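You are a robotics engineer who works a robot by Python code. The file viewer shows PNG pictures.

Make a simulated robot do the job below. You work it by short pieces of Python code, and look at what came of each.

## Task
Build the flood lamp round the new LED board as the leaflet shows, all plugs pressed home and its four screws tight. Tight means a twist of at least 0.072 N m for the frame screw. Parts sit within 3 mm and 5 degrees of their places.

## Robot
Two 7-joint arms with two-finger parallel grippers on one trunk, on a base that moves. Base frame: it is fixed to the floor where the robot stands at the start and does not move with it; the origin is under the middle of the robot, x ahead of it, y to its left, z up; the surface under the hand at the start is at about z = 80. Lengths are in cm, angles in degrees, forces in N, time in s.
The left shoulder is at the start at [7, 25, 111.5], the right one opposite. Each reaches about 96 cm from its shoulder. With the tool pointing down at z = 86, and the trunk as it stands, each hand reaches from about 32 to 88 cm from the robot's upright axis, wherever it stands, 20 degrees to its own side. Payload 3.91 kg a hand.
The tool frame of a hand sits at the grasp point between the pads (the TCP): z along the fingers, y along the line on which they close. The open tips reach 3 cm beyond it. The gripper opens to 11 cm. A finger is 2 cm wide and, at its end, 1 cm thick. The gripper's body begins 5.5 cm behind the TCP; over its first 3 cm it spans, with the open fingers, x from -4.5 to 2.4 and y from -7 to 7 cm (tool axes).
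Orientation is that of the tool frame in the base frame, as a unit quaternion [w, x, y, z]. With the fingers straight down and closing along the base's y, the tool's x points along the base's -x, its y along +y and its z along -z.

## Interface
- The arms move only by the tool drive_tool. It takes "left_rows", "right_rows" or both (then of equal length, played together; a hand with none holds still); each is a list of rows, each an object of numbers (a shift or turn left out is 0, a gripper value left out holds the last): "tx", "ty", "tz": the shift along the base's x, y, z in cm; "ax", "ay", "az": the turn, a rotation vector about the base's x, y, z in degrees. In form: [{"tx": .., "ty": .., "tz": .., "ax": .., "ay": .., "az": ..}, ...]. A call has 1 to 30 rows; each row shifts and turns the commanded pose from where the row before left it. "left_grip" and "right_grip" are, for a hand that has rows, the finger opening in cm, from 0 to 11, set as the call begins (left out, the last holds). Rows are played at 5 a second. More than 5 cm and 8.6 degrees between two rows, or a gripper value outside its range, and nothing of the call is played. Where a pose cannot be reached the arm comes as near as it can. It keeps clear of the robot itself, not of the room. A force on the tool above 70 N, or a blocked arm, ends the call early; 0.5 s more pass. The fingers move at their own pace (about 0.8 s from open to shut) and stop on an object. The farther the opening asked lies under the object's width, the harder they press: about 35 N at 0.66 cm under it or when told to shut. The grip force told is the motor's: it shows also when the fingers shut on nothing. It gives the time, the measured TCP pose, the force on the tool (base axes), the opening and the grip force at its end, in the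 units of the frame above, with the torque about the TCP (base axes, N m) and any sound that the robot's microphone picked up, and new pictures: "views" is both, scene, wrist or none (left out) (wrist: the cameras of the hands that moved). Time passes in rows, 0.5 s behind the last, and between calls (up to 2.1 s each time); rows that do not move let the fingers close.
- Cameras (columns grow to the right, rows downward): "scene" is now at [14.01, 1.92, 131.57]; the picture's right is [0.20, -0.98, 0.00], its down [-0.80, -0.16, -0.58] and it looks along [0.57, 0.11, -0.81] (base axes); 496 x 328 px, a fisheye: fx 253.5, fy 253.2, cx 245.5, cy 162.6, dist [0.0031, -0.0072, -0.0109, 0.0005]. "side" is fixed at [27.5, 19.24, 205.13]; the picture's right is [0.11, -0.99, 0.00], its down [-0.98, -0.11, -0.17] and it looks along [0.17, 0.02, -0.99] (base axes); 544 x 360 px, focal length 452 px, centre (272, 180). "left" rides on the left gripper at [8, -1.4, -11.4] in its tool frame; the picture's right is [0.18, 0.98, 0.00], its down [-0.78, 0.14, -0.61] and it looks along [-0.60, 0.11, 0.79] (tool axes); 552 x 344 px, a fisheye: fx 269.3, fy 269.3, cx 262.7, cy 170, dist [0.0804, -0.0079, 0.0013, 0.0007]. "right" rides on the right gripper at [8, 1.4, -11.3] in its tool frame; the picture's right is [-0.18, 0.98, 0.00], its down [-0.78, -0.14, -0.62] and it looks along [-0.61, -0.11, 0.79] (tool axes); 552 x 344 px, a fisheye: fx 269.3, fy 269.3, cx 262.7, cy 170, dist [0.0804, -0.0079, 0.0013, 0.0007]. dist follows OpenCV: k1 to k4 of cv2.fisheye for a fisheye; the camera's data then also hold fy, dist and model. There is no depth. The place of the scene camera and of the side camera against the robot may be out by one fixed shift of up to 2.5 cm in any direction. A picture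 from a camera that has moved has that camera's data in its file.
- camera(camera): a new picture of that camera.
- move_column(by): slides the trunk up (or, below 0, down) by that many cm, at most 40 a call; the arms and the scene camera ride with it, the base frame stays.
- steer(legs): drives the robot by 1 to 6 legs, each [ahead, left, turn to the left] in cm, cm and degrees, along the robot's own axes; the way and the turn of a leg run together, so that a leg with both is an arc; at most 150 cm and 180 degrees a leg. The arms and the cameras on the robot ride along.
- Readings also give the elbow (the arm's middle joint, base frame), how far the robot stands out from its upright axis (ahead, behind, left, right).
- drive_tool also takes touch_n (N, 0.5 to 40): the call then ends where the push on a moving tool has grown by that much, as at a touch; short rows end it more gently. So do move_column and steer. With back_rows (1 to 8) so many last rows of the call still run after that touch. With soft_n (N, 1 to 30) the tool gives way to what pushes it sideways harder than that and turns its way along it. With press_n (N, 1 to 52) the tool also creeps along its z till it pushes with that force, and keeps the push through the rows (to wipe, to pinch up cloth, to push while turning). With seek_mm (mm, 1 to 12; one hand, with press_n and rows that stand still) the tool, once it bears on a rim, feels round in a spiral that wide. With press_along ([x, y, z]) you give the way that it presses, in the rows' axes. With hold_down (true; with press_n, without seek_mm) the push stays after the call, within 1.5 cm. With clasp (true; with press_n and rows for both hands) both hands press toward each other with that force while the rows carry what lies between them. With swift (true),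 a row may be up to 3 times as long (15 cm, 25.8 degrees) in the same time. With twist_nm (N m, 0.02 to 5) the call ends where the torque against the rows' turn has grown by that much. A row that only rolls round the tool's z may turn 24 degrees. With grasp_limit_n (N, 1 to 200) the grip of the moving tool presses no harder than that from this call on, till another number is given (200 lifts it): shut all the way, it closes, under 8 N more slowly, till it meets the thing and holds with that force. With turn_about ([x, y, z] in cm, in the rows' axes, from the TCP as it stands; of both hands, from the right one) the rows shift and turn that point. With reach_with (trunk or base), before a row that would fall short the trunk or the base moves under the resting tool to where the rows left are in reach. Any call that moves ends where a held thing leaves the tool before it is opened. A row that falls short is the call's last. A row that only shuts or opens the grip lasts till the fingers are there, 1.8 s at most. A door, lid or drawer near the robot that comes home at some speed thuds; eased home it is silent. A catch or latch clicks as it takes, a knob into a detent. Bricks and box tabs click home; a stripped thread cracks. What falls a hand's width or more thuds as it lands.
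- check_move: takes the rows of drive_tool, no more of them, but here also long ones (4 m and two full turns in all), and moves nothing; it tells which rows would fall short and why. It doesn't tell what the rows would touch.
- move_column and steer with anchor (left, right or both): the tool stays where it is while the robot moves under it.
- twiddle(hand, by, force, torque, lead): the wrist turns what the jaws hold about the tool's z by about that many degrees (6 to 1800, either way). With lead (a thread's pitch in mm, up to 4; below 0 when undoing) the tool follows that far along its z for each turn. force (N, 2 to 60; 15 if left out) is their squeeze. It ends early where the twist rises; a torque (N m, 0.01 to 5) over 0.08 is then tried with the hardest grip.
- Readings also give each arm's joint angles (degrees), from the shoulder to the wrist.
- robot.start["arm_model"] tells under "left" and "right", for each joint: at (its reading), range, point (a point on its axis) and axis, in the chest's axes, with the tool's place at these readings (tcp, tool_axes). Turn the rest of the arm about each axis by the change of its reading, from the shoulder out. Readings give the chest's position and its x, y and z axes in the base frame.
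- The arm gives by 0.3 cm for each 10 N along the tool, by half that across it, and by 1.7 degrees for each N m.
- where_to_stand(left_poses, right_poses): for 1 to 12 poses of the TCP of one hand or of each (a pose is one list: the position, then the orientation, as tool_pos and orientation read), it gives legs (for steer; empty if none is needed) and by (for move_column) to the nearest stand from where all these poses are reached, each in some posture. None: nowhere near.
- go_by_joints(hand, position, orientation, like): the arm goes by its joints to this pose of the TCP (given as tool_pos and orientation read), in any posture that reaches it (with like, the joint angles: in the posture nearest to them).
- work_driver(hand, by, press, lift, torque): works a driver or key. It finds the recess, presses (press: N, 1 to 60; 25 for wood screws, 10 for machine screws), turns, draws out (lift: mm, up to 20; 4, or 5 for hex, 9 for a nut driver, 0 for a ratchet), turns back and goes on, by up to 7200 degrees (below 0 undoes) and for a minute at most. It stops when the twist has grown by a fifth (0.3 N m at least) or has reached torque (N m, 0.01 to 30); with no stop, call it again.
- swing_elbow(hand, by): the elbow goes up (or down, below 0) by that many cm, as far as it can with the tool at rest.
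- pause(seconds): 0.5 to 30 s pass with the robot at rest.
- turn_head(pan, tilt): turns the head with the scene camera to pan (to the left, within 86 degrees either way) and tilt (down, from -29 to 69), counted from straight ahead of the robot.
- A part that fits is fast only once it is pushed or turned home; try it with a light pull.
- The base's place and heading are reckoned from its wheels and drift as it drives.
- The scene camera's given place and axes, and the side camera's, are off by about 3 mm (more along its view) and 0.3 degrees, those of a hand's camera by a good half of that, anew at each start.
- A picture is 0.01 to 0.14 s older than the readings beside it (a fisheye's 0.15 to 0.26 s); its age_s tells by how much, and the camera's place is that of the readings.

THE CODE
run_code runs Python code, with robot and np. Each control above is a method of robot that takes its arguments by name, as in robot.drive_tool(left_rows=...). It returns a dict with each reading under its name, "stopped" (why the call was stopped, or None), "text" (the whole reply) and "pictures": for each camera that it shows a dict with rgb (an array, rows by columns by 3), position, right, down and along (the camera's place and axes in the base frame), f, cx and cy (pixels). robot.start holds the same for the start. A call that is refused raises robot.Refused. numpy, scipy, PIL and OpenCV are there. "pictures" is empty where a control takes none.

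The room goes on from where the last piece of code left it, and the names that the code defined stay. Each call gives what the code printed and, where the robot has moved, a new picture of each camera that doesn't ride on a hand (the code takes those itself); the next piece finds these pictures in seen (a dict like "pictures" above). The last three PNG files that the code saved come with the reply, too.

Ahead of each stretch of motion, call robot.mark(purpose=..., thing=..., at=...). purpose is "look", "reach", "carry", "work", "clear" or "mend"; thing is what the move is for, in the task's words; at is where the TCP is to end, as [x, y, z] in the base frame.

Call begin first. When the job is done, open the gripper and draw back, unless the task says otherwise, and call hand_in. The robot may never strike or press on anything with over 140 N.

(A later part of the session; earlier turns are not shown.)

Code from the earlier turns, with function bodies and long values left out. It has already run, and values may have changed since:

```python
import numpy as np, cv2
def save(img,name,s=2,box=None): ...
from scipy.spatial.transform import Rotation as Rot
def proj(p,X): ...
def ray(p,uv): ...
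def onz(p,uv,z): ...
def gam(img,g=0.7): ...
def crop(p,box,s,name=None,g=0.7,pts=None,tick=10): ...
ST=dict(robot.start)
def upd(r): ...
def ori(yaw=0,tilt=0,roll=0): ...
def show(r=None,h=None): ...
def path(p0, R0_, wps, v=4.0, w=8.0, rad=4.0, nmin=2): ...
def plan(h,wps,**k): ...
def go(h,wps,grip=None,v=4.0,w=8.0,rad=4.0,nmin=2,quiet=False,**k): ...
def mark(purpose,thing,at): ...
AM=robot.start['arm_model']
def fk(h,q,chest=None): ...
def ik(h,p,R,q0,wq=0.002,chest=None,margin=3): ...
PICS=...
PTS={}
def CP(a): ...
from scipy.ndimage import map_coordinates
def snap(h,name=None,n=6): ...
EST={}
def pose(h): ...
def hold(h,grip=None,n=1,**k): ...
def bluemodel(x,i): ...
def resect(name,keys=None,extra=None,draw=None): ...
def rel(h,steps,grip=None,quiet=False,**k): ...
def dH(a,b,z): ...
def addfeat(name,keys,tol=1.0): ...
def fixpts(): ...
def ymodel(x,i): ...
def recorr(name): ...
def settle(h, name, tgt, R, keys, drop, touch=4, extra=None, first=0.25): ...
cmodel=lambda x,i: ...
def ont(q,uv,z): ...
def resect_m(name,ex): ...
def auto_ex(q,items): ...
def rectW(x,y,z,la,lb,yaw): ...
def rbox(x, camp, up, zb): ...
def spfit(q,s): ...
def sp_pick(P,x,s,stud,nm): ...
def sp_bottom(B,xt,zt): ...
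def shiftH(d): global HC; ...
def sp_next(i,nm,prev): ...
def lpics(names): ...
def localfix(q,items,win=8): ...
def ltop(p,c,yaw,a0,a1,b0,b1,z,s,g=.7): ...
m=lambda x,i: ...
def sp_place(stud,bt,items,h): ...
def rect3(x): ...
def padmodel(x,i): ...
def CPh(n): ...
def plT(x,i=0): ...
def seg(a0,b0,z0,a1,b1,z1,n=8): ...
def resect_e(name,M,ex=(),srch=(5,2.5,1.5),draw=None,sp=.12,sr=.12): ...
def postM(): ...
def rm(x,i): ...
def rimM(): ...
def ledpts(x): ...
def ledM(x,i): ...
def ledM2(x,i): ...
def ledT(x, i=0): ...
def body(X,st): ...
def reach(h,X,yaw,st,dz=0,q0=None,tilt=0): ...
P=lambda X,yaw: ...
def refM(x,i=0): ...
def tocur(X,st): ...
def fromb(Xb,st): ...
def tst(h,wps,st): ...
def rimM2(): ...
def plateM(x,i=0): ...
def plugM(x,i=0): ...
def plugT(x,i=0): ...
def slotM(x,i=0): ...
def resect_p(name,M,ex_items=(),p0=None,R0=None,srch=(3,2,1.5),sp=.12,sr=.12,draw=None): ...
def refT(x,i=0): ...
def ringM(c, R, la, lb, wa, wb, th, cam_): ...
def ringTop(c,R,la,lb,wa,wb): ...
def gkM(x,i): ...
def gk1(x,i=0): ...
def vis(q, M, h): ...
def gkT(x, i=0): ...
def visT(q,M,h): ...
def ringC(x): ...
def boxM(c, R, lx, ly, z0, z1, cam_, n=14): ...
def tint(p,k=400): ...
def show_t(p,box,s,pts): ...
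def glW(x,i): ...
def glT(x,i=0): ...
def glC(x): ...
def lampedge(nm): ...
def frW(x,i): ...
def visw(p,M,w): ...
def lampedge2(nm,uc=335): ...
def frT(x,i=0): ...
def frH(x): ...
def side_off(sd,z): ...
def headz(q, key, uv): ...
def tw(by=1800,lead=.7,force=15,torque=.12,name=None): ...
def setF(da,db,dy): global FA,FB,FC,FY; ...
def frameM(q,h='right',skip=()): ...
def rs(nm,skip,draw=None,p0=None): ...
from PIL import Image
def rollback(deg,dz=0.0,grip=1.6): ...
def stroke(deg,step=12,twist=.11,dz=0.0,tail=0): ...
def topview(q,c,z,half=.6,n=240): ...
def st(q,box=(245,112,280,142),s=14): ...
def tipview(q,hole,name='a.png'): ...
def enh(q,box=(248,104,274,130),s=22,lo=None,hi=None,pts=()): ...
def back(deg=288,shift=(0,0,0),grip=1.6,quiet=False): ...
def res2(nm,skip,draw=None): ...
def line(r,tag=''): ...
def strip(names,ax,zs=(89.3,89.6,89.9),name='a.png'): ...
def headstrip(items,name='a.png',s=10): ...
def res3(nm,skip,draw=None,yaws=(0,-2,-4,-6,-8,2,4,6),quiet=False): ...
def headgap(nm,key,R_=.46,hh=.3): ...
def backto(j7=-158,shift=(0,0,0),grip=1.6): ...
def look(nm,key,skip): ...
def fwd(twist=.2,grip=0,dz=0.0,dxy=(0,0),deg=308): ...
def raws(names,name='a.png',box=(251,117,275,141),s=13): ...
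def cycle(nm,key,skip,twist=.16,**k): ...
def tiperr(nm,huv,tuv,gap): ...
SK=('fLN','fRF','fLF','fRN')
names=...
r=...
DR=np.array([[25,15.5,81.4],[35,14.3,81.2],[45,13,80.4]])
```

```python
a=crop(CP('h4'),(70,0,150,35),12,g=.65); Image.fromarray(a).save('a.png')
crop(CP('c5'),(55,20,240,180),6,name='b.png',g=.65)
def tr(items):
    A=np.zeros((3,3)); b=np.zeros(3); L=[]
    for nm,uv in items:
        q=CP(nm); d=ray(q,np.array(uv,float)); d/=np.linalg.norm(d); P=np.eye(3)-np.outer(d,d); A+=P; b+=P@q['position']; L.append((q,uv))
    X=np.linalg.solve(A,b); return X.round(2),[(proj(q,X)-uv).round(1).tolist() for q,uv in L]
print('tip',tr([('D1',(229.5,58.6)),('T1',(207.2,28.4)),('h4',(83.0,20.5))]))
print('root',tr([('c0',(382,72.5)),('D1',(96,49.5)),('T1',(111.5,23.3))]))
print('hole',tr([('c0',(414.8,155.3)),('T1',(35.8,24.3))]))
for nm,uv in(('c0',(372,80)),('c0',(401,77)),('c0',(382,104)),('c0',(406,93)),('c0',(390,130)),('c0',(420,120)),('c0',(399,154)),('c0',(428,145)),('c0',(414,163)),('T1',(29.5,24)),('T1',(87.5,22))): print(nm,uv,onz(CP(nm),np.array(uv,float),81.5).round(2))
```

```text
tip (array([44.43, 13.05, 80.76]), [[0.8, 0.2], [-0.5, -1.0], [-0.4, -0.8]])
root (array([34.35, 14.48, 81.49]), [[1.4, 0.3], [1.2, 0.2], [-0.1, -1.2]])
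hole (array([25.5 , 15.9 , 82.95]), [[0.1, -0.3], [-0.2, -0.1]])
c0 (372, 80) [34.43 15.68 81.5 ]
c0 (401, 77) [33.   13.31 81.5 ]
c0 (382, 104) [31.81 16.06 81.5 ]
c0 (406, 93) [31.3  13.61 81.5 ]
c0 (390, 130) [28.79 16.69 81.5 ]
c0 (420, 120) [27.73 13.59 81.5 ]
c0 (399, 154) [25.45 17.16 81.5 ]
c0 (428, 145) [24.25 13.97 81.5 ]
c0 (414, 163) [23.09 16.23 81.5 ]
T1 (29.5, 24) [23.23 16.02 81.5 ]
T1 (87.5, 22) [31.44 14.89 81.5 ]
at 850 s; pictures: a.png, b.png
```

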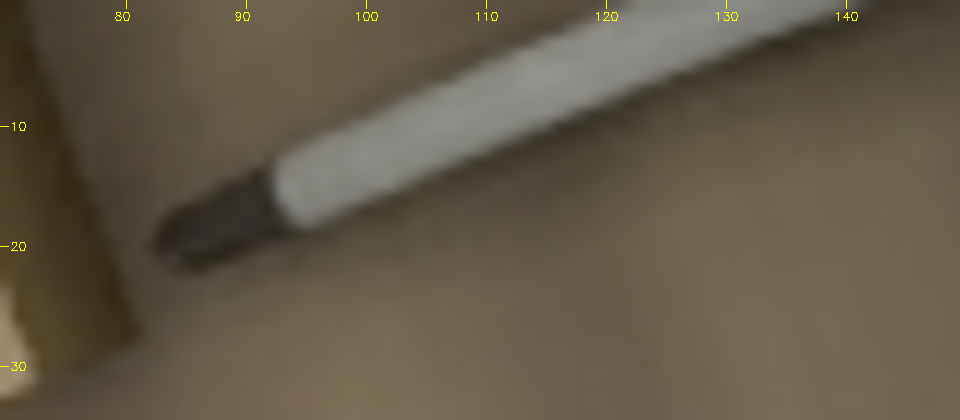

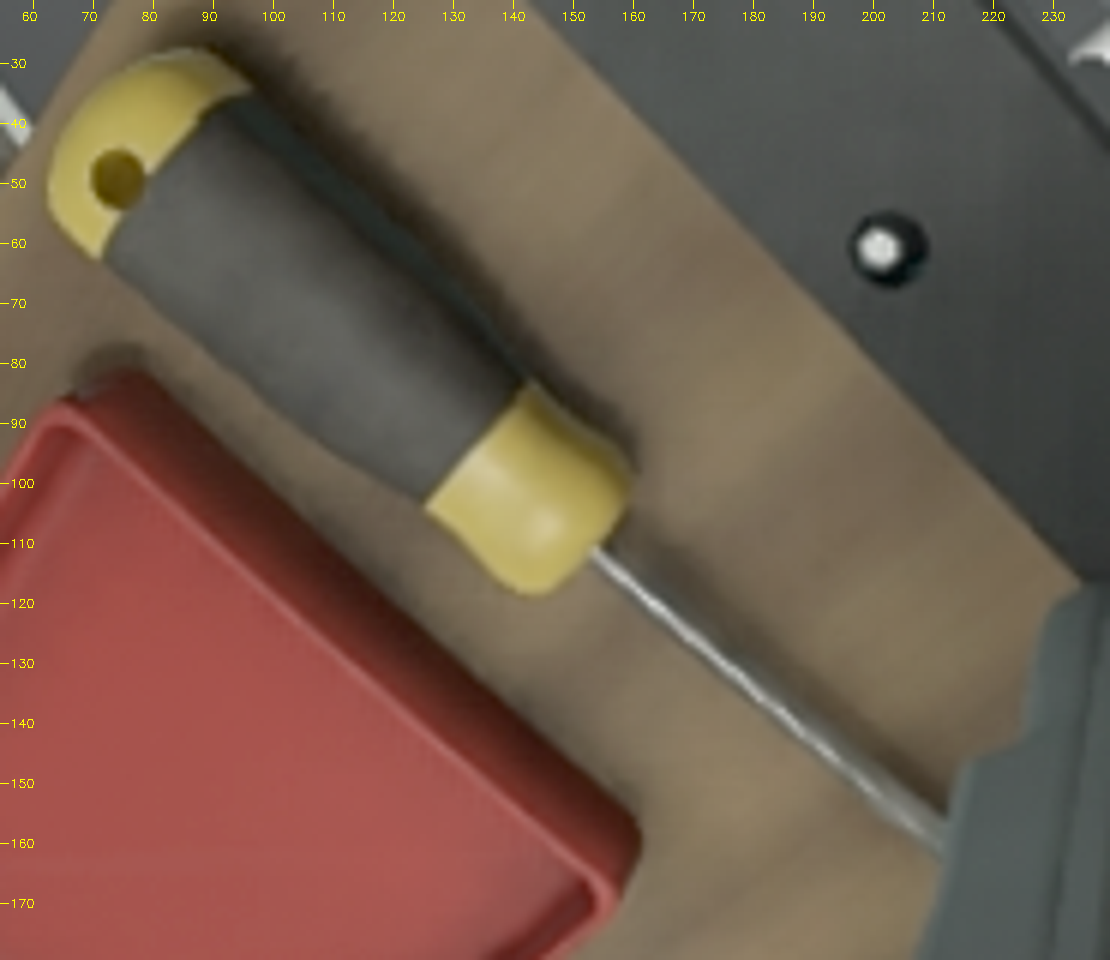

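```python
def Q(R):
    x,y,z,w=R.as_quat(); return [float(w),float(x),float(y),float(z)]
def PZ(p,R): return [float(v) for v in p]+Q(R)
DYAW=-8.6; du=np.array([np.cos(np.radians(DYAW)),np.sin(np.radians(DYAW)),0])
G=np.array([26.8,15.65,81.6])
for h in('left','right'):
    for nm,R in(('cam down',ori(DYAW,90)),('cam up',ori(DYAW+180,-90))):
        r=robot.where_to_stand(**{h+'_poses':[PZ(G,R),PZ(G+[0,0,8],R)]}); print(h,nm,r['text'].replace('\n',' | '))
    ps=[PZ(np.r_[PTS[k][:2],107.5],ori(0)) for k in('fRN','fRF','fLN','fLF')]
    r=robot.where_to_stand(**{h+'_poses':ps}); print(h,'screws',r['text'].replace('\n',' | '))
    for nm,R in(('cam down',ori(DYAW,90)),('cam up',ori(DYAW+180,-90))):
        r=robot.where_to_stand(**{h+'_poses':[PZ(G,R),PZ(G+[0,0,8],R)]+ps}); print(h,'all',nm,r['text'].replace('\n',' | '))
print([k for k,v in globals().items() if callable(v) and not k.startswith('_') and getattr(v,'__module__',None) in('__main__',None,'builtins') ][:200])
```

```text
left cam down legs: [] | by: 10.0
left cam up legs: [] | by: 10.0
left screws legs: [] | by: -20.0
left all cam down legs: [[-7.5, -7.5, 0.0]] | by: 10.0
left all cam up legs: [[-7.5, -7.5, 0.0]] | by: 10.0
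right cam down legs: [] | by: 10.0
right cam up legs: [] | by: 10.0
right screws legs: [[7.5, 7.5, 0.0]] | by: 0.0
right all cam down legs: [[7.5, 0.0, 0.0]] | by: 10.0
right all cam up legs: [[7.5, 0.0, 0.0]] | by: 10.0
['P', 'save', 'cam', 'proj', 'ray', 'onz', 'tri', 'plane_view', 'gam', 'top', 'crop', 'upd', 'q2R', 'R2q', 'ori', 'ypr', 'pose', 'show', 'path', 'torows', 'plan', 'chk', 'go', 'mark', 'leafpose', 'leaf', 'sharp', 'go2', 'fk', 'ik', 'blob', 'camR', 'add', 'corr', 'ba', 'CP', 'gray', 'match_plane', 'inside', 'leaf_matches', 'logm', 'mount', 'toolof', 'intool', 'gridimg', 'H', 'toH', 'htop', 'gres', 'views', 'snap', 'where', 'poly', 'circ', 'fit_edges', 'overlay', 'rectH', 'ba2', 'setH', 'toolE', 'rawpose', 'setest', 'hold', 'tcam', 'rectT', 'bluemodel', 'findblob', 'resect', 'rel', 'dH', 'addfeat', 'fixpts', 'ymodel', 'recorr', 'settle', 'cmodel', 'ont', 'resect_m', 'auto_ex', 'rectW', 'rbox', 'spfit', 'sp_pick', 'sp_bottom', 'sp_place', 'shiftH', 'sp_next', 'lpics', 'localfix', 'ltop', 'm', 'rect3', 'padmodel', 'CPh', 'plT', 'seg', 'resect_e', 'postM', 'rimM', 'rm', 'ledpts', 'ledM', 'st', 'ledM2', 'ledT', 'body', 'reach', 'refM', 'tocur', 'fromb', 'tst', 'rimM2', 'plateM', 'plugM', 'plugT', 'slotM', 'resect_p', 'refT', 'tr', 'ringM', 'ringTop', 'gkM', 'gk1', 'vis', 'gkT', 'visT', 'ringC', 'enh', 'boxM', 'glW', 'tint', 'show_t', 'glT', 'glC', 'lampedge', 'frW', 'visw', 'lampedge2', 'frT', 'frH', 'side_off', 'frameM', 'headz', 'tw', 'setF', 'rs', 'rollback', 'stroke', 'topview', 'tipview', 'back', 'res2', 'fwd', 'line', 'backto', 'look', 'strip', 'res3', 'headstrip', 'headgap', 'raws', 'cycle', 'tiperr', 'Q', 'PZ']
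at 850 s; pictures: scene, side
```

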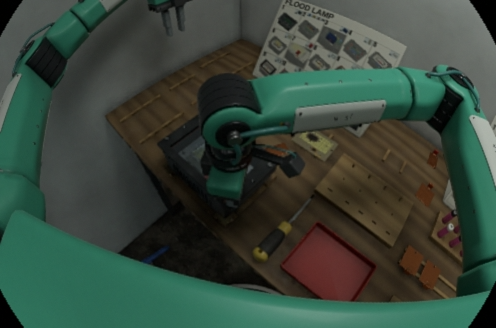

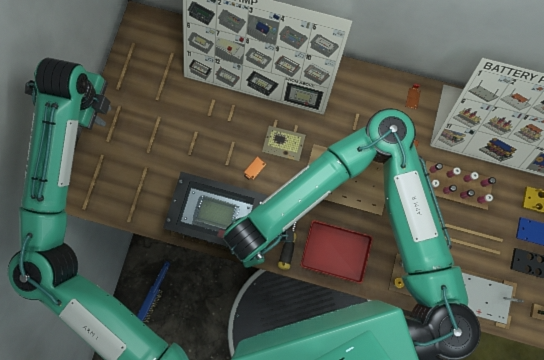

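```python
print(ST['chest position'],ST['chest axes'],ST['stands out'],ST['left_joint angles'],ST['right_joint angles'])
save(gam(snap('side',n=8)['rgb'],.8),'a.png',s=2.4)
```

```text
[1.29, 4.19, 111.94] [[0.9211, 0.3893, -0.0043], [-0.3894, 0.9211, -0.0013], [0.0035, 0.0028, 1.0]] [78.7, 29.0, 55.5, 33.7] [93.4, 37.0, -74.7, 65.8, 85.0, -106.7, -93.5] [89.8, 5.7, -91.2, 118.2, -90.9, 89.0, -157.8]
at 850 s; pictures: a.png
```

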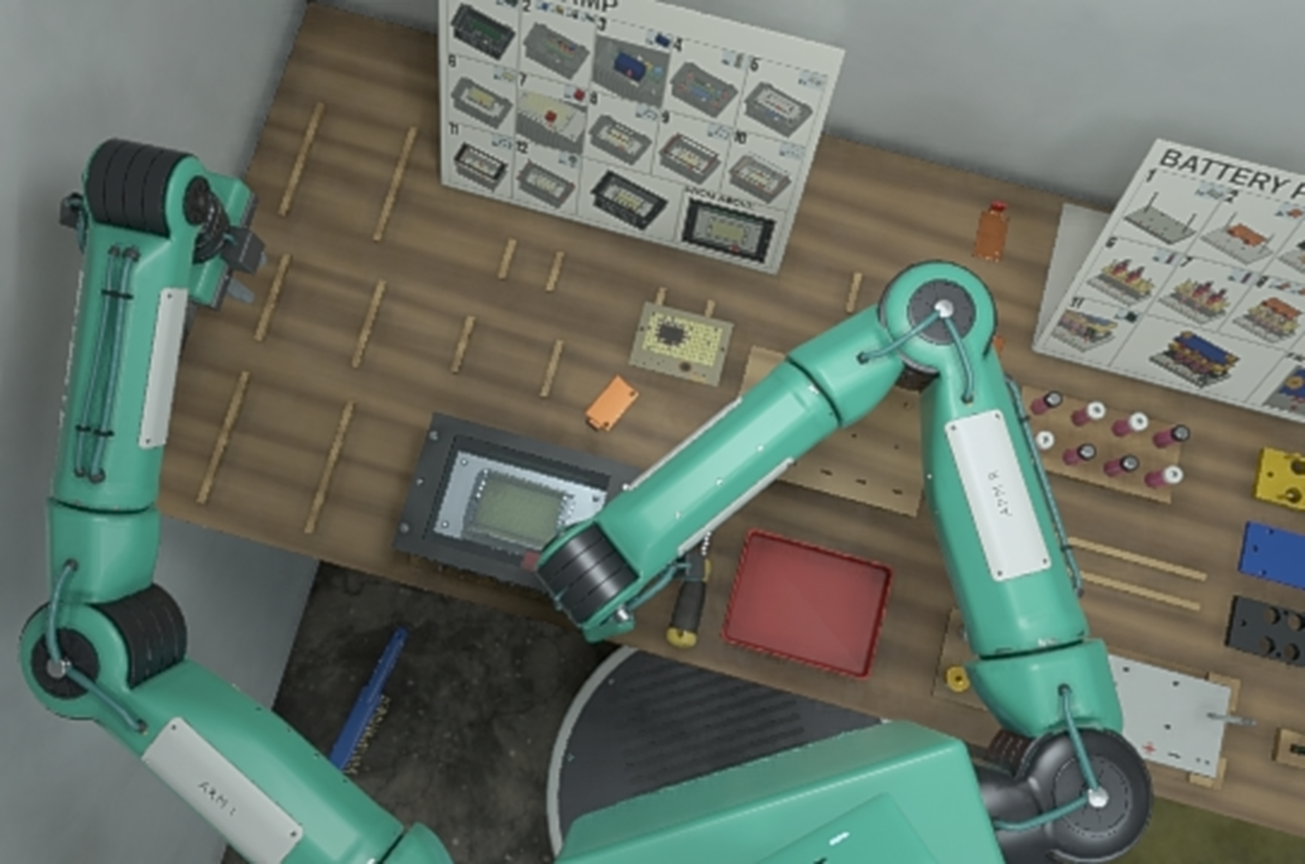

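```python
rng=np.random.default_rng(0)
CH=np.array(ST['chest position'])
def sols(h,p,R,dz,n=40):
    out=[]; rg=np.array(AM[h]['range'])
    for i in range(n):
        q,e=ik(h,p,R,rng.uniform(rg[:,0],rg[:,1]),wq=.0005,chest=CH+[0,0,dz])
        if e<.05: out.append((q,fk(h,q,CH+[0,0,dz])[2]))
    return out
for h in('left','right'):
  for dz in(0,10):
    for nm,R in(('up',ori(DYAW+180,-90)),):
        S=sols(h,G,R,dz,30); print(h,dz,nm,len(S))
        for q,pts in sorted(S,key=lambda s:s[1][3][0])[::3]: print('   ',q.round(0),'elb',pts[3].round(0),'wr',pts[5].round(0))
```

```text
left 0 up 20
    [ -49.    0.  -28.  134. -102.   11.  -99.] elb [-29.  17.  85.] wr [ 8. 19. 82.]
    [ -44.    9.  -34.  134. -161.    2.  -37.] elb [-29.  24.  82.] wr [ 8. 19. 82.]
    [-44.   9. -35. 134.  -6.  -2. 169.] elb [-29.  24.  82.] wr [ 8. 19. 82.]
    [ -43.   11.  -36.  134.  -50.   -3. -147.] elb [-28.  26.  82.] wr [ 8. 19. 82.]
    [ -37.   17.  -41.  134.  -78.  -11. -116.] elb [-27.  31.  80.] wr [ 8. 19. 82.]
    [ -29.   25.  -51.  134.  -81.  -23. -108.] elb [-24.  38.  79.] wr [ 8. 19. 82.]
    [  34.   33. -115.  134.  -72.  -80.  -91.] elb [ 7. 56. 83.] wr [ 8. 19. 82.]
left 10 up 21
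    [ -43.    6.  -29.  118.  -26.   13. -169.] elb [-27.  23.  92.] wr [ 8. 19. 82.]
    [ -33.   20.  -42.  118. -129.  -17.  -59.] elb [-25.  33.  89.] wr [ 8. 19. 82.]
    [-52. -20. -10. 118.  99. -39.  52.] elb [-23.   6.  97.] wr [ 8. 18. 82.]
    [ -5.  35. -75. 118.  86.  47. 100.] elb [-13.  48.  88.] wr [ 8. 18. 82.]
    [  7.  36. -89. 118. -88. -57. -80.] elb [-7. 52. 89.] wr [ 8. 19. 82.]
    [ 14.  36. -97. 118.  95.  63. 100.] elb [-4. 53. 89.] wr [ 8. 18. 82.]
    [  26.   33. -112.  118.  -80.  -75.  -78.] elb [ 3. 54. 91.] wr [ 8. 19. 82.]
right 0 up 18
    [-45. -20. -47. 111.  45.  63.  93.] elb [-12. -12.  85.] wr [ 8. 18. 82.]
    [ -45.  -19.  -48.  111. -134.  -64.  -87.] elb [-12. -13.  85.] wr [ 8. 18. 82.]
    [-24.  -5. -63. 111.  67.  86.  77.] elb [  1. -17.  75.] wr [ 8. 18. 82.]
    [-11.   0. -73. 111.  76. 101.  72.] elb [ 10. -17.  73.] wr [ 8. 18. 82.]
    [  -0.    2.  -82.  111.  -98. -112. -110.] elb [ 17. -16.  72.] wr [ 8. 18. 82.]
    [  -0.    2.  -82.  111.  -98. -112. -110.] elb [ 17. -16.  72.] wr [ 8. 18. 82.]
right 10 up 11
    [ -41.  -20.  -39.   97. -136.  -67.  -73.] elb [-10. -12.  93.] wr [ 8. 18. 82.]
    [-41. -20. -39.  97.  44.  67. 107.] elb [-10. -12.  93.] wr [ 8. 18. 82.]
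    [ -31.  -10.  -49.   97. -121.  -78.  -83.] elb [ -4. -16.  88.] wr [ 8. 18. 82.]
    [  -2.    4.  -81.   97.  -92. -112.  -93.] elb [ 17. -18.  82.] wr [ 8. 18. 82.]
at 850 s; pictures: none, as the robot has not moved
```

```python
LT=17.7
def Rd(pitch,yaw=DYAW,cam='up'):   # pitch: 0 level, 90 pointing down
    return ori(yaw+180,-(90-pitch)) if cam=='up' else ori(yaw,90-pitch)
def trace(h,poses,q0,dz,wq=.002):
    q=np.array(q0,float); out=[]
    for p,R in poses:
        q,e=ik(h,p,R,q,wq=wq,chest=CH+[0,0,dz]); pts=fk(h,q,CH+[0,0,dz])[2]; out.append((q,e,pts,p,R))
    return out
CR=Rot.from_matrix(np.array(ST['chest axes']).T)
def rep(out,dz,step=2):
    for q,e,pts,p,R in out[::step]+[out[-1]]:
        print(q.round(0),'e%.2f'%e,'tcp',p.round(0),'elb',pts[3].round(0),'wr',pts[5].round(0),'wr/chest',CR.inv().apply(pts[5]-CH-[0,0,dz]).round(0),'tip',(p+R.apply([0,0,LT])).round(0))
for cam_ in('up','down'):
    R0=Rd(2,cam=cam_)
    wps=[(G+[0,0,9],Rd(4,cam=cam_)),(G+[10,-2,16],Rd(18,cam=cam_)),(G+[15,1,24],Rd(50,cam=cam_)),(np.r_[PTS['fRF'][:2],109.5],Rd(90,cam=cam_))]
    ps=path(G,R0,wps,v=4,w=8,rad=3)
    q0=[26,33,-112,118,-80,-75,-78 if cam_=='up' else 102]
    out=trace('left',[(G,R0)]+ps+[(np.r_[PTS[k][:2],108],Rd(90,cam=cam_)) for k in('fRN','fLN','fLF')],q0,12); print(cam_,len(ps)); rep(out[:-3],12); rep(out[-3:],12,1)
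```

```text
up 16
[  26.   33. -112.  116.  -79.  -74.  -77.] e0.00 tcp [27. 16. 82.] elb [ 3. 54. 92.] wr [ 8. 19. 82.] wr/chest [ 12.  11. -42.] tip [44. 13. 81.]
[  28.   34. -111.  126.  -73.  -75.  -86.] e0.00 tcp [27. 16. 87.] elb [ 3. 55. 93.] wr [ 8. 18. 89.] wr/chest [ 12.  11. -35.] tip [44. 13. 86.]
[  33.   31. -105.  135.  -53.  -77.  -99.] e0.00 tcp [31. 15. 93.] elb [ 8. 54. 94.] wr [12. 18. 97.] wr/chest [ 16.   8. -27.] tip [48. 12. 90.]
[  42.   24.  -94.  137.  -26.  -83. -109.] e0.00 tcp [37. 14. 98.] elb [15. 53. 96.] wr [ 19.  17. 104.] wr/chest [ 21.   5. -20.] tip [53. 12. 92.]
[  49.   20.  -82.  139.    5.  -93. -115.] e0.00 tcp [ 39.  15. 102.] elb [20. 52. 99.] wr [ 24.  18. 113.] wr/chest [ 26.   4. -11.] tip [54. 13. 92.]
[  56.   17.  -69.  135.   32. -103. -120.] e0.00 tcp [ 41.  17. 105.] elb [ 24.  51. 103.] wr [ 29.  19. 120.] wr/chest [32.  3. -4.] tip [52. 15. 92.]
[  60.   15.  -62.  129.   52. -112. -121.] e0.00 tcp [ 41.  19. 107.] elb [ 26.  51. 105.] wr [ 34.  20. 124.] wr/chest [36.  2.  1.] tip [48. 18. 91.]
[  70.   19.  -64.  122.   74. -112. -117.] e0.00 tcp [ 41.  22. 109.] elb [ 27.  54. 112.] wr [ 38.  22. 127.] wr/chest [41.  3.  4.] tip [43. 22. 91.]
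[  75.   20.  -67.  118.   85. -112. -118.] e0.00 tcp [ 40.  23. 110.] elb [ 27.  55. 115.] wr [ 40.  23. 129.] wr/chest [43.  2.  5.] tip [40. 23. 92.]
[  75.   20.  -67.  118.   85. -112. -118.] e0.00 tcp [ 40.  23. 110.] elb [ 27.  55. 115.] wr [ 40.  23. 129.] wr/chest [43.  2.  5.] tip [40. 23. 92.]
[  72.   27.  -66.  136.   89. -112. -107.] e0.00 tcp [ 30.  25. 108.] elb [ 23.  59. 113.] wr [ 30.  25. 127.] wr/chest [35.  8.  3.] tip [30. 25. 90.]
[  69.   57.  -59.  125.   87. -107. -147.] e0.00 tcp [ 33.  46. 108.] elb [  5.  68. 116.] wr [ 33.  46. 127.] wr/chest [46. 26.  3.] tip [33. 46. 90.]
[  73.   43.  -63.  108.   83. -108. -151.] e0.00 tcp [ 44.  45. 108.] elb [ 15.  65. 116.] wr [ 44.  45. 127.] wr/chest [55. 21.  3.] tip [44. 45. 90.]
[  73.   43.  -63.  108.   83. -108. -151.] e0.00 tcp [ 44.  45. 108.] elb [ 15.  65. 116.] wr [ 44.  45. 127.] wr/chest [55. 21.  3.] tip [44. 45. 90.]
down 16
[  26.   33. -112.  116.  -79.  -74.  103.] e0.00 tcp [27. 16. 82.] elb [ 3. 54. 92.] wr [ 8. 18. 82.] wr/chest [ 12.  11. -42.] tip [44. 13. 81.]
[  28.   34. -111.  126.  -73.  -75.   94.] e0.00 tcp [27. 16. 87.] elb [ 3. 55. 93.] wr [ 8. 18. 89.] wr/chest [ 12.  11. -35.] tip [44. 13. 86.]
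[  33.   31. -105.  135.  -53.  -77.   81.] e0.00 tcp [31. 15. 93.] elb [ 8. 54. 94.] wr [12. 18. 97.] wr/chest [ 16.   8. -27.] tip [48. 12. 90.]
[ 42.  24. -94. 137. -26. -83.  71.] e0.00 tcp [37. 14. 98.] elb [15. 53. 96.] wr [ 19.  17. 104.] wr/chest [ 21.   5. -20.] tip [53. 12. 92.]
[ 49.  20. -82. 139.   5. -93.  65.] e0.00 tcp [ 39.  15. 102.] elb [20. 52. 99.] wr [ 24.  18. 113.] wr/chest [ 26.   3. -11.] tip [54. 13. 92.]
[  56.   17.  -69.  135.   32. -103.   60.] e0.00 tcp [ 41.  17. 105.] elb [ 24.  51. 103.] wr [ 29.  19. 120.] wr/chest [32.  3. -4.] tip [52. 15. 92.]
[  60.   15.  -62.  129.   52. -112.   59.] e0.00 tcp [ 41.  19. 107.] elb [ 26.  51. 105.] wr [ 34.  20. 124.] wr/chest [36.  2.  1.] tip [48. 18. 91.]
[  70.   19.  -64.  122.   74. -112.   63.] e0.00 tcp [ 41.  22. 109.] elb [ 27.  54. 112.] wr [ 38.  22. 127.] wr/chest [41.  2.  4.] tip [43. 22. 91.]
[  75.   20.  -67.  118.   85. -112.   62.] e0.00 tcp [ 40.  23. 110.] elb [ 27.  55. 115.] wr [ 40.  23. 129.] wr/chest [43.  2.  5.] tip [40. 23. 92.]
[  75.   20.  -67.  118.   85. -112.   62.] e0.00 tcp [ 40.  23. 110.] elb [ 27.  55. 115.] wr [ 40.  23. 129.] wr/chest [43.  2.  5.] tip [40. 23. 92.]
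[  72.   27.  -66.  136.   89. -112.   73.] e0.00 tcp [ 30.  25. 108.] elb [ 23.  59. 113.] wr [ 30.  25. 127.] wr/chest [35.  8.  3.] tip [30. 25. 90.]
[  69.   57.  -59.  125.   87. -107.   33.] e0.00 tcp [ 33.  46. 108.] elb [  5.  68. 116.] wr [ 33.  46. 127.] wr/chest [46. 26.  3.] tip [33. 46. 90.]
[  73.   43.  -63.  108.   83. -108.   30.] e0.00 tcp [ 44.  45. 108.] elb [ 15.  65. 116.] wr [ 44.  45. 127.] wr/chest [55. 21.  3.] tip [44. 45. 90.]
[  73.   43.  -63.  108.   83. -108.   30.] e0.00 tcp [ 44.  45. 108.] elb [ 15.  65. 116.] wr [ 44.  45. 127.] wr/chest [55. 21.  3.] tip [44. 45. 90.]
at 850 s; pictures: none, as the robot has not moved
```

```python
r=fwd(twist=.16,grip=0); line(r,'fwd')
p,R=pose('right')
mark('clear','fourth frame screw',p+[0,0,12])
r=hold('right',2.2,n=1)
r=upd(robot.move_column(by=12)); show(r)
print(ST['chest position'],ST['trunk travel left (down, up)'],ST['stands out'])
```

```text
fwd t 856.5 [29.91, 24.88, 91.94] yaw 165.52 F [-0.9, 0.1, 2.7] M [0.03, 0.0, 0.05] w 0.75 J7 149.8 elb 109.95 None None
right [30.09, 24.93, 91.94] ypr [ 1.6552e+02 -4.0000e-02  3.4000e-01] F [0.6, 0.1, -0.3] M [0.01, 0.02, 0.0] w 2.24 g 0.0 J [87.1, 5.7, -88.9, 118.1, -92.2, 92.3, 149.8] elb [54.58, -2.7, 109.95]
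 t 857.1 stopped None ["right joints allow a turn about the tool's z of: [20.0, -320.0]"]
left [55.17, 62.1, 117.74] ypr [-9.892e+01 -7.000e-02 -9.000e-02] F [-0.3, -0.6, -0.1] M [-0.01, -0.02, -0.02] w 2.87 g 0.1 J [93.6, 36.8, -74.6, 65.7, 85.0, -106.9, -93.5] elb [19.52, 62.92, 126.07]
right [30.06, 25.02, 103.84] ypr [ 1.6552e+02 -4.0000e-02  3.4000e-01] F [-0.1, -0.5, 0.4] M [-0.01, 0.01, 0.0] w 2.24 g 0.0 J [86.8, 5.6, -88.6, 118.2, -92.3, 92.6, 149.8] elb [54.51, -2.51, 121.48]
 t 859.1 stopped None []
[1.27, 4.21, 123.7] [-67.4, 26.6] [78.8, 29.0, 55.5, 33.7]
at 859 s; pictures: scene, side
```

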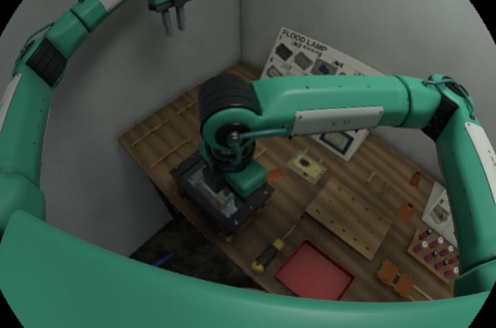

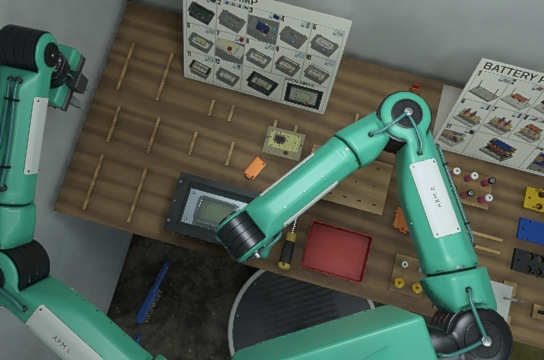

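```python
CH=np.array(ST['chest position'])
def pv(nm,z,x0=20,x1=47,y0=6,y1=26,s=22):
    q=CP(nm); xs=np.arange(x1,x0,-1/s); ys=np.arange(y1,y0,-1/s); Y,X=np.meshgrid(ys,xs)
    uv=proj(q,np.stack([X,Y,np.full_like(X,z)],-1).reshape(-1,3)).reshape(X.shape+(2,)).astype(np.float32)
    im=cv2.remap(gam(q['rgb'],.65),uv[...,0],uv[...,1],cv2.INTER_CUBIC)
    for x in range(x0+2,x1,2): r_=int((x1-x)*s); cv2.line(im,(0,r_),(10,r_),(255,255,0),1); cv2.putText(im,str(x),(12,r_+4),0,.4,(255,255,0),1)
    for y in range(y0+2,y1,2): c_=int((y1-y)*s); cv2.line(im,(c_,0),(c_,10),(255,255,0),1); cv2.putText(im,str(y),(c_-8,22),0,.4,(255,255,0),1)
    return im
Image.fromarray(np.hstack([pv(n,82.4) for n in('c0','T1','c5')])).save('a.png')
Image.fromarray(np.hstack([pv(n,80.0) for n in('c0','T1','c5')])).save('b.png')
```

```text
at 859 s; pictures: a.png, b.png
```

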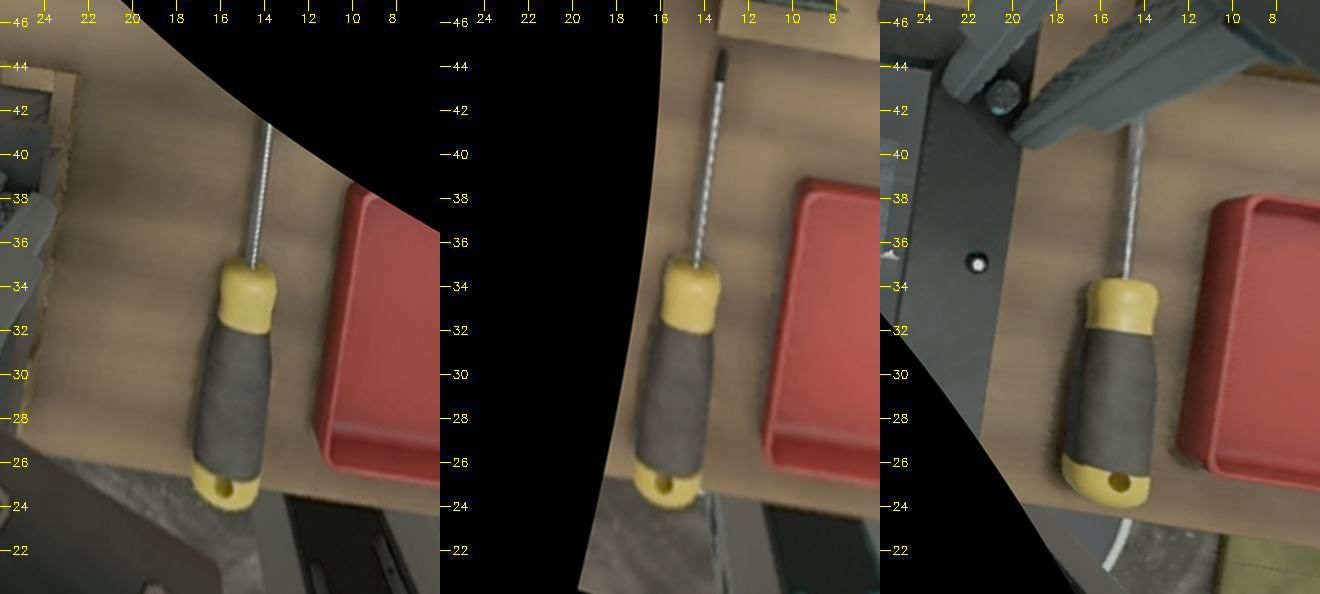

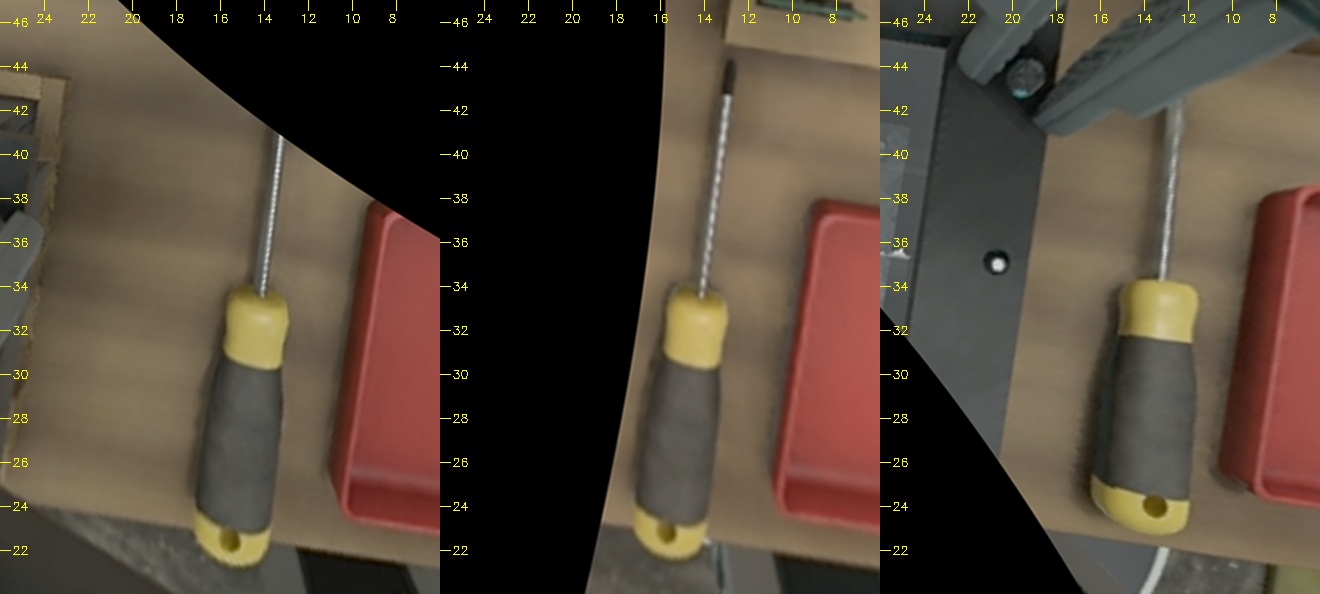

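```python
def shaft_pts(nm,xs,z=81.3):
    q=CP(nm); out=[]
    for x in xs:
        y0=14.45-(x-34.4)*.145; ys=np.arange(y0-1.0,y0+1.0,.02)
        P_=np.stack([np.full_like(ys,x),ys,np.full_like(ys,z)],-1)
        v=0
        for dx in(-.3,-.15,0,.15,.3):
            uv=proj(q,P_+[dx,-dx*.145,0]); c=np.stack([map_coordinates(q['rgb'][...,k].astype(float),uv.T[::-1],order=1) for k in range(3)],-1)
            v=v+c[:,2]/(c[:,0]+1)
        v=v/5; w=np.clip(v-np.median(v)-.04,0,None); w=np.minimum(w,w.max()*.5)
        out.append(round(float((w*ys).sum()/max(w.sum(),1e-9)),2))
    return out
xs=[35.5,37,38.5,40,41.5,42.6]
for nm in('T1','D1','c0','h4','c5','c7','SC10','SC11','SC12','SC6'): print(nm,CP(nm)['position'].round(1),shaft_pts(nm,xs))
Image.fromarray(np.hstack([pv(n,81.3) for n in('D1','c7','SC11')])).save('a.png')
```

```text
T1 [ 49.9  17.2 109.5] [14.13, 13.97, 13.75, 13.52, 13.34, 13.18]
D1 [ 46.6  18.3 100.6] [14.29, 14.09, 13.88, 13.67, 13.45, 13.28]
c0 [ 46.   18.2 103.5] [14.29, 14.09, 13.9, 13.69, 14.06, 0.0]
h4 [ 27.3  17.3 106.1] [0.0, 14.86, 14.38, 13.75, 13.56, 13.42]
c5 [ 34.9  29.5 103.7] [14.05, 13.88, 13.76, 13.62, 13.59, 0.0]
c7 [ 40.5  31.8 103.4] [13.79, 0.0, 0.0, 13.42, 0.0, 0.0]
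SC10 [ 33.3  27.3 103.6] [14.06, 13.92, 13.78, 13.61, 13.46, 13.32]
SC11 [ 33.5  27.2 103.4] [14.11, 13.97, 13.81, 13.65, 13.5, 13.35]
SC12 [ 33.4  27.2 103.5] [14.1, 13.94, 13.79, 13.62, 13.46, 13.33]
SC6 [ 42.8  31.  105.1] [0.0, 13.99, 0.0, 0.0, 13.6, 13.45]
at 859 s; pictures: a.png
```

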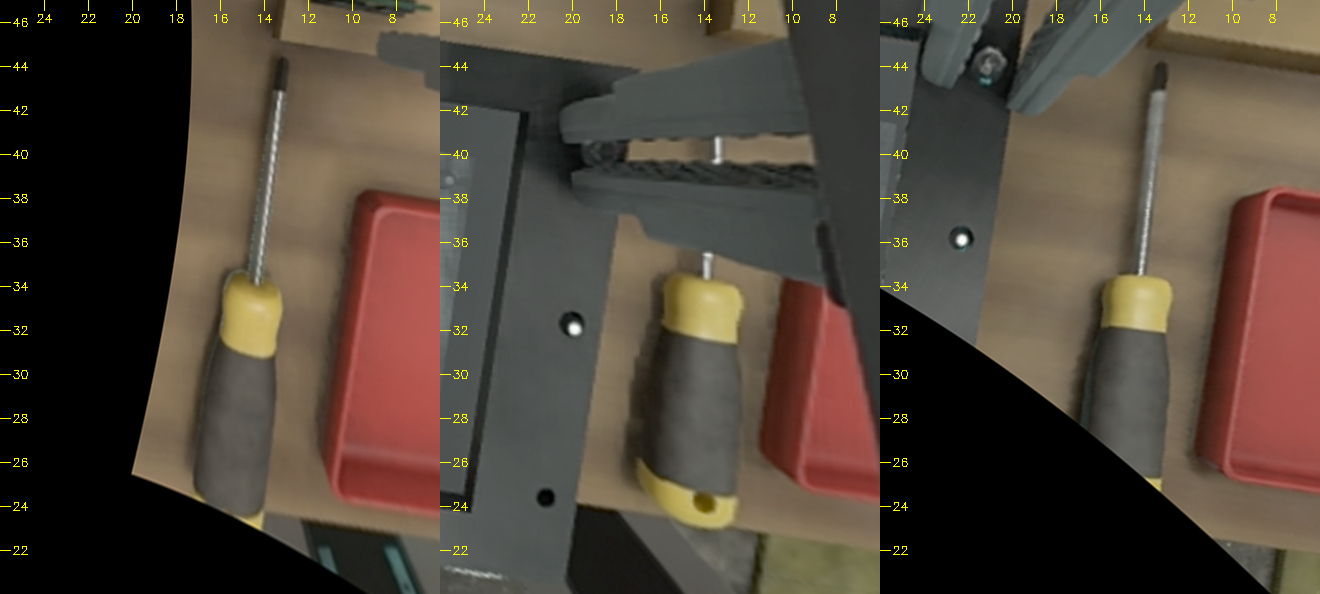

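```python
EST.pop('right',None)
p,R=pose('right'); PK=np.array([37.,-11,98])
mark('clear','right hand out of the way',PK)
wps=[(p+[3,-12,0],R),(PK,ori(171))]
rows=plan('right',wps); c=robot.check_move(right_rows=rows)['text']; print(len(rows),c); assert 'every row' in c
r=go('right',wps)
snap('right',n=2); q=snap('right','j0',n=16)
save(gam(q['rgb'],.7),'b.png',s=2.2)
print(q['position'],shaft_pts('j0',xs))
Image.fromarray(np.hstack([pv(n,81.3) for n in('j0','SC11')])).save('a.png')
```

```text
11 right hand would fall short: row 6, 7, 8, 9, 10, 11 (row 6: joint 4 at its end (1 is at the shoulder); short by 1.1 cm and 0.0 degrees; the last pose is in reach with the trunk moved by 15.0 cm; with reach_with the robot looks for a place from which the rows are in reach)
Traceback (most recent call last):
  File "code248", line 6, in <module>
    rows=plan('right',wps); c=robot.check_move(right_rows=rows)['text']; print(len(rows),c); assert 'every row' in c
                                                                                                    ^^^^^^^^^^^^^^^^
AssertionError
at 859 s; pictures: scene, side
```

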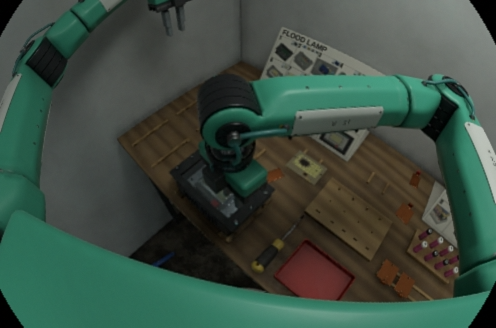

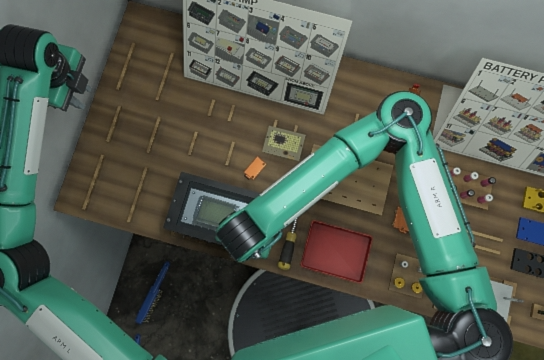

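```python
PK=np.array([46.5,-9.5,98])
mark('clear','right hand out of the way',PK)
wps=[(p+[9,-12,0],R),(PK,ori(171))]
rows=plan('right',wps); c=robot.check_move(right_rows=rows)['text']; print(len(rows),c); assert 'every row' in c
r=go('right',wps)
snap('right',n=2); q=snap('right','j0',n=16)
save(gam(q['rgb'],.7),'b.png',s=2.2)
print(q['position'],shaft_pts('j0',xs))
Image.fromarray(np.hstack([pv(n,81.3) for n in('j0','SC11')])).save('a.png')
```

```text
12 every row is in reach
right [46.4, -9.47, 98.27] ypr [ 1.7071e+02  4.0000e-02 -4.6000e-01] F [-0.1, -1.1, -0.6] M [-0.02, 0.0, 0.03] w 2.24 g 0.2 J [76.6, 73.7, -90.7, 139.2, -103.0, 83.6, 98.4] elb [43.53, -46.42, 121.92]
 t 862.5 stopped None ["right joints allow a turn about the tool's z of: [70.0, -270.0]"]
[ 53.91962956 -12.26795014 109.65231409] [13.97, 13.65, 13.38, 13.08, 12.82, 12.64]
at 863 s; pictures: scene, side, b.png, a.png
```

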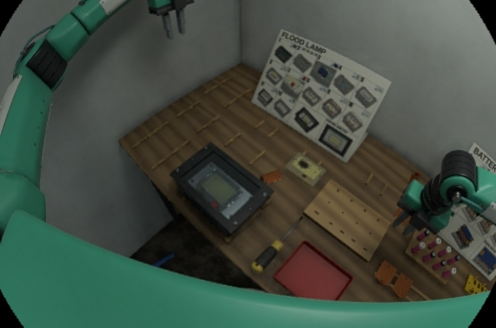

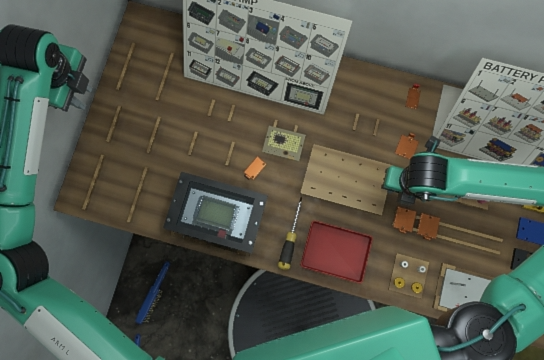

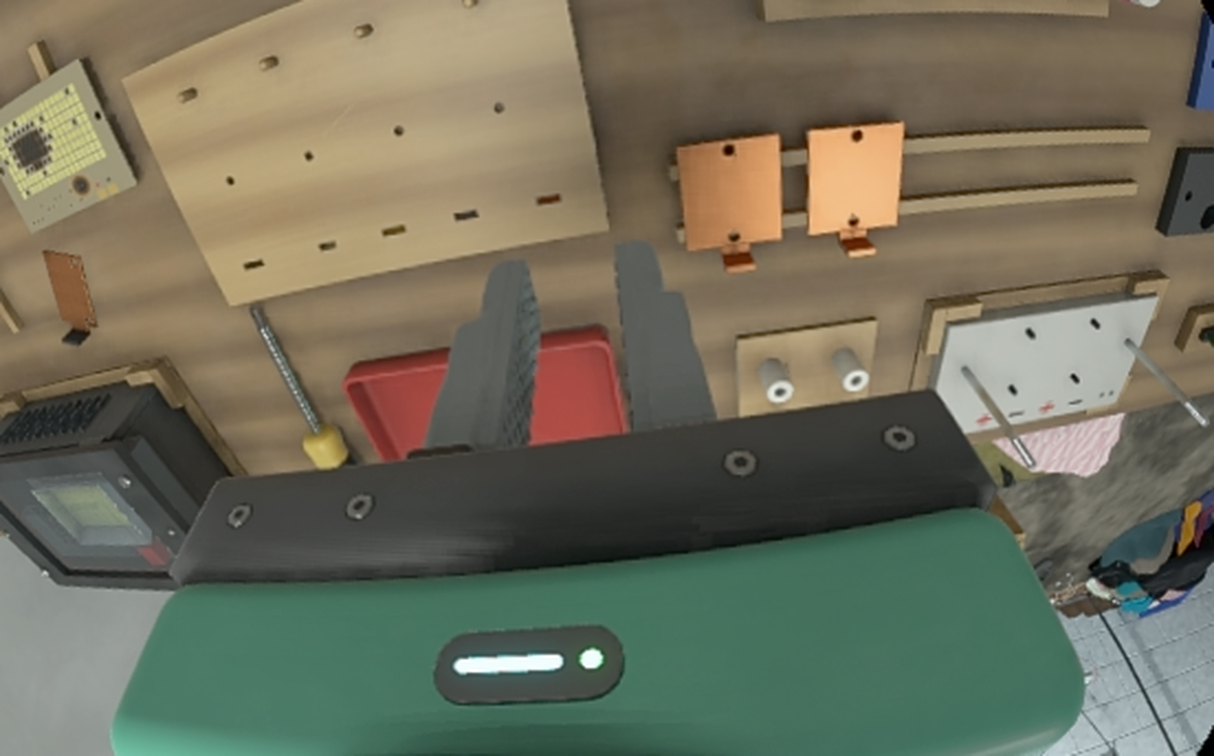

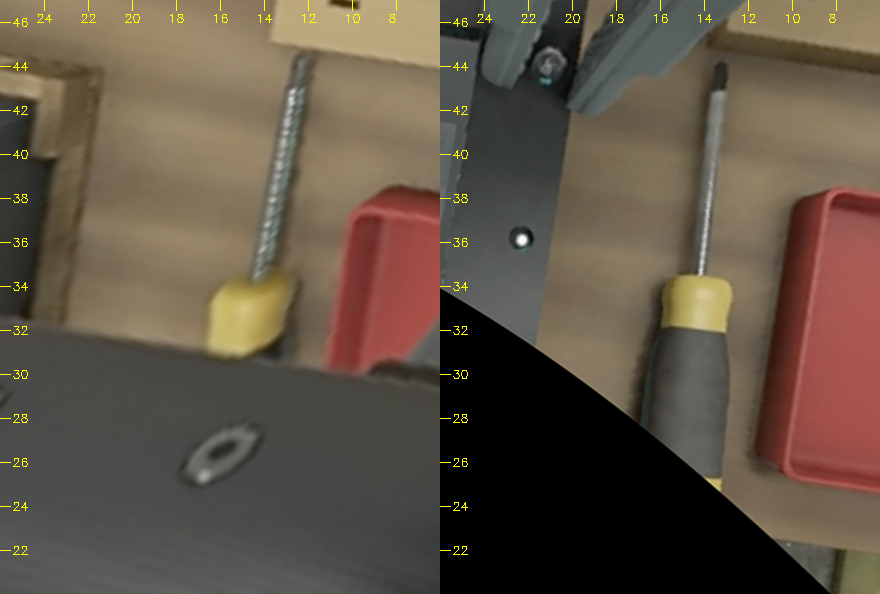

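```python
DYAW=-8.2; G=np.array([26.9,15.38,81.68])
def Rd(pitch,yaw=DYAW): return ori(yaw+180,-(90-pitch))
EST.pop('left',None)
LW=[(np.array([43,32,108.]),Rd(78,10)),(np.array([38,17,100.]),Rd(40)),(np.array([31.5,15,92.]),Rd(15)),(G+[0,0,5.0],Rd(3))]
p,R=pose('left'); ps=path(p,R,LW,v=4,w=8,rad=4); print(len(ps))
def trace(h,poses,q0,wq=.002):
    q=np.array(q0,float); out=[]
    for p,R in poses:
        q,e=ik(h,p,R,q,wq=wq); pts=fk(h,q)[2]; out.append((q,e,pts,p,R))
    return out
rep(trace('left',ps,ST['left_joint angles']),0)
rows=plan('left',LW); print(robot.check_move(left_rows=rows+[dict(tz=-5)])['text'])
```

```text
21
[  92.   38.  -75.   70.   85. -105.  -94.] e0.00 tcp [ 54.  60. 117.] elb [ 19.  63. 126.] wr [ 54.  60. 136.] wr/chest [70. 31. 13.] tip [55. 61. 99.]
[  89.   41.  -75.   86.   85. -103.  -97.] e0.00 tcp [ 52.  54. 115.] elb [ 17.  64. 125.] wr [ 51.  53. 134.] wr/chest [65. 26. 11.] tip [53. 54. 97.]
[  87.   42.  -75.   99.   84. -100. -101.] e0.00 tcp [ 49.  47. 113.] elb [ 16.  65. 124.] wr [ 47.  46. 132.] wr/chest [59. 21.  8.] tip [51. 48. 95.]
[  85.   41.  -76.  110.   82.  -97. -105.] e0.00 tcp [ 47.  41. 111.] elb [ 17.  64. 123.] wr [ 44.  40. 130.] wr/chest [53. 16.  6.] tip [49. 42. 93.]
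[  84.   38.  -78.  118.   79.  -95. -109.] e0.00 tcp [ 44.  34. 109.] elb [ 19.  63. 122.] wr [ 40.  33. 127.] wr/chest [47. 12.  4.] tip [47. 35. 91.]
[  80.   35.  -82.  128.   65.  -90. -106.] e0.00 tcp [ 42.  28. 106.] elb [ 20.  62. 119.] wr [ 35.  28. 124.] wr/chest [40.  9.  0.] tip [48. 29. 90.]
[ 75.  30. -88. 136.  42. -88. -99.] e0.00 tcp [ 40.  23. 103.] elb [ 22.  60. 116.] wr [ 29.  23. 119.] wr/chest [33.  7. -5.] tip [50. 22. 89.]
[ 69.  25. -99. 140.  14. -88. -96.] e0.00 tcp [ 38.  18. 100.] elb [ 23.  57. 111.] wr [ 23.  20. 112.] wr/chest [ 27.   6. -11.] tip [51. 16. 88.]
[  59.   24. -114.  139.  -21.  -90.  -90.] e0.00 tcp [34. 16. 95.] elb [ 21.  55. 105.] wr [ 17.  18. 103.] wr/chest [ 20.   7. -20.] tip [50. 14. 88.]
[  50.   24. -127.  130.  -52.  -92.  -82.] e0.00 tcp [30. 15. 90.] elb [ 17.  54. 100.] wr [11. 18. 93.] wr/chest [ 15.   9. -30.] tip [47. 13. 87.]
[  46.   24. -132.  123.  -66.  -94.  -77.] e0.00 tcp [27. 15. 87.] elb [16. 53. 98.] wr [ 8. 18. 88.] wr/chest [ 12.  10. -36.] tip [44. 13. 86.]
[  46.   24. -132.  123.  -66.  -94.  -77.] e0.00 tcp [27. 15. 87.] elb [16. 53. 98.] wr [ 8. 18. 88.] wr/chest [ 12.  10. -36.] tip [44. 13. 86.]
every row is in reach
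at 863 s; pictures: scene, side
```

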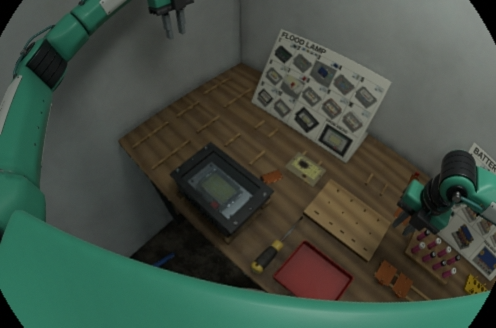

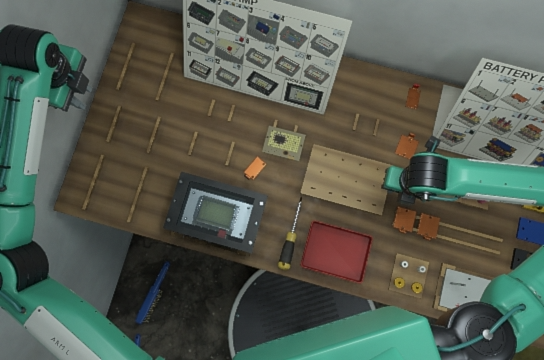

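```python
LW[2]=(np.array([31.2,14.8,92.8]),Rd(15))
rows=plan('left',LW); c=robot.check_move(left_rows=rows)['text']; assert 'every row' in c
mark('reach','screwdriver',G)
r=go('left',LW,grip=4.8)
snap('left',n=2); q=snap('left','k0',n=12)
dv=Rd(3.2).apply([0,0,1]); AX=np.array([G+dv*t for t in(-2.9,0,3,7.5,12,17.6)])
im=crop(q,(130,0,400,200),4,name='a.png',g=.65,pts=list(proj(q,AX)))
```

```text
left [27.1, 15.46, 86.64] ypr [169.6  -87.06  -2.28] F [-0.2, -0.1, -0.7] M [0.0, -0.01, -0.01] w 4.84 g 0.0 J [41.2, 27.3, -126.3, 124.6, -68.0, -88.9, -80.4] elb [12.03, 54.45, 95.73]
 t 867.8 stopped None ["left joints allow a turn about the tool's z of: [100.0, -260.0]"]
at 868 s; pictures: scene, side, a.png
```

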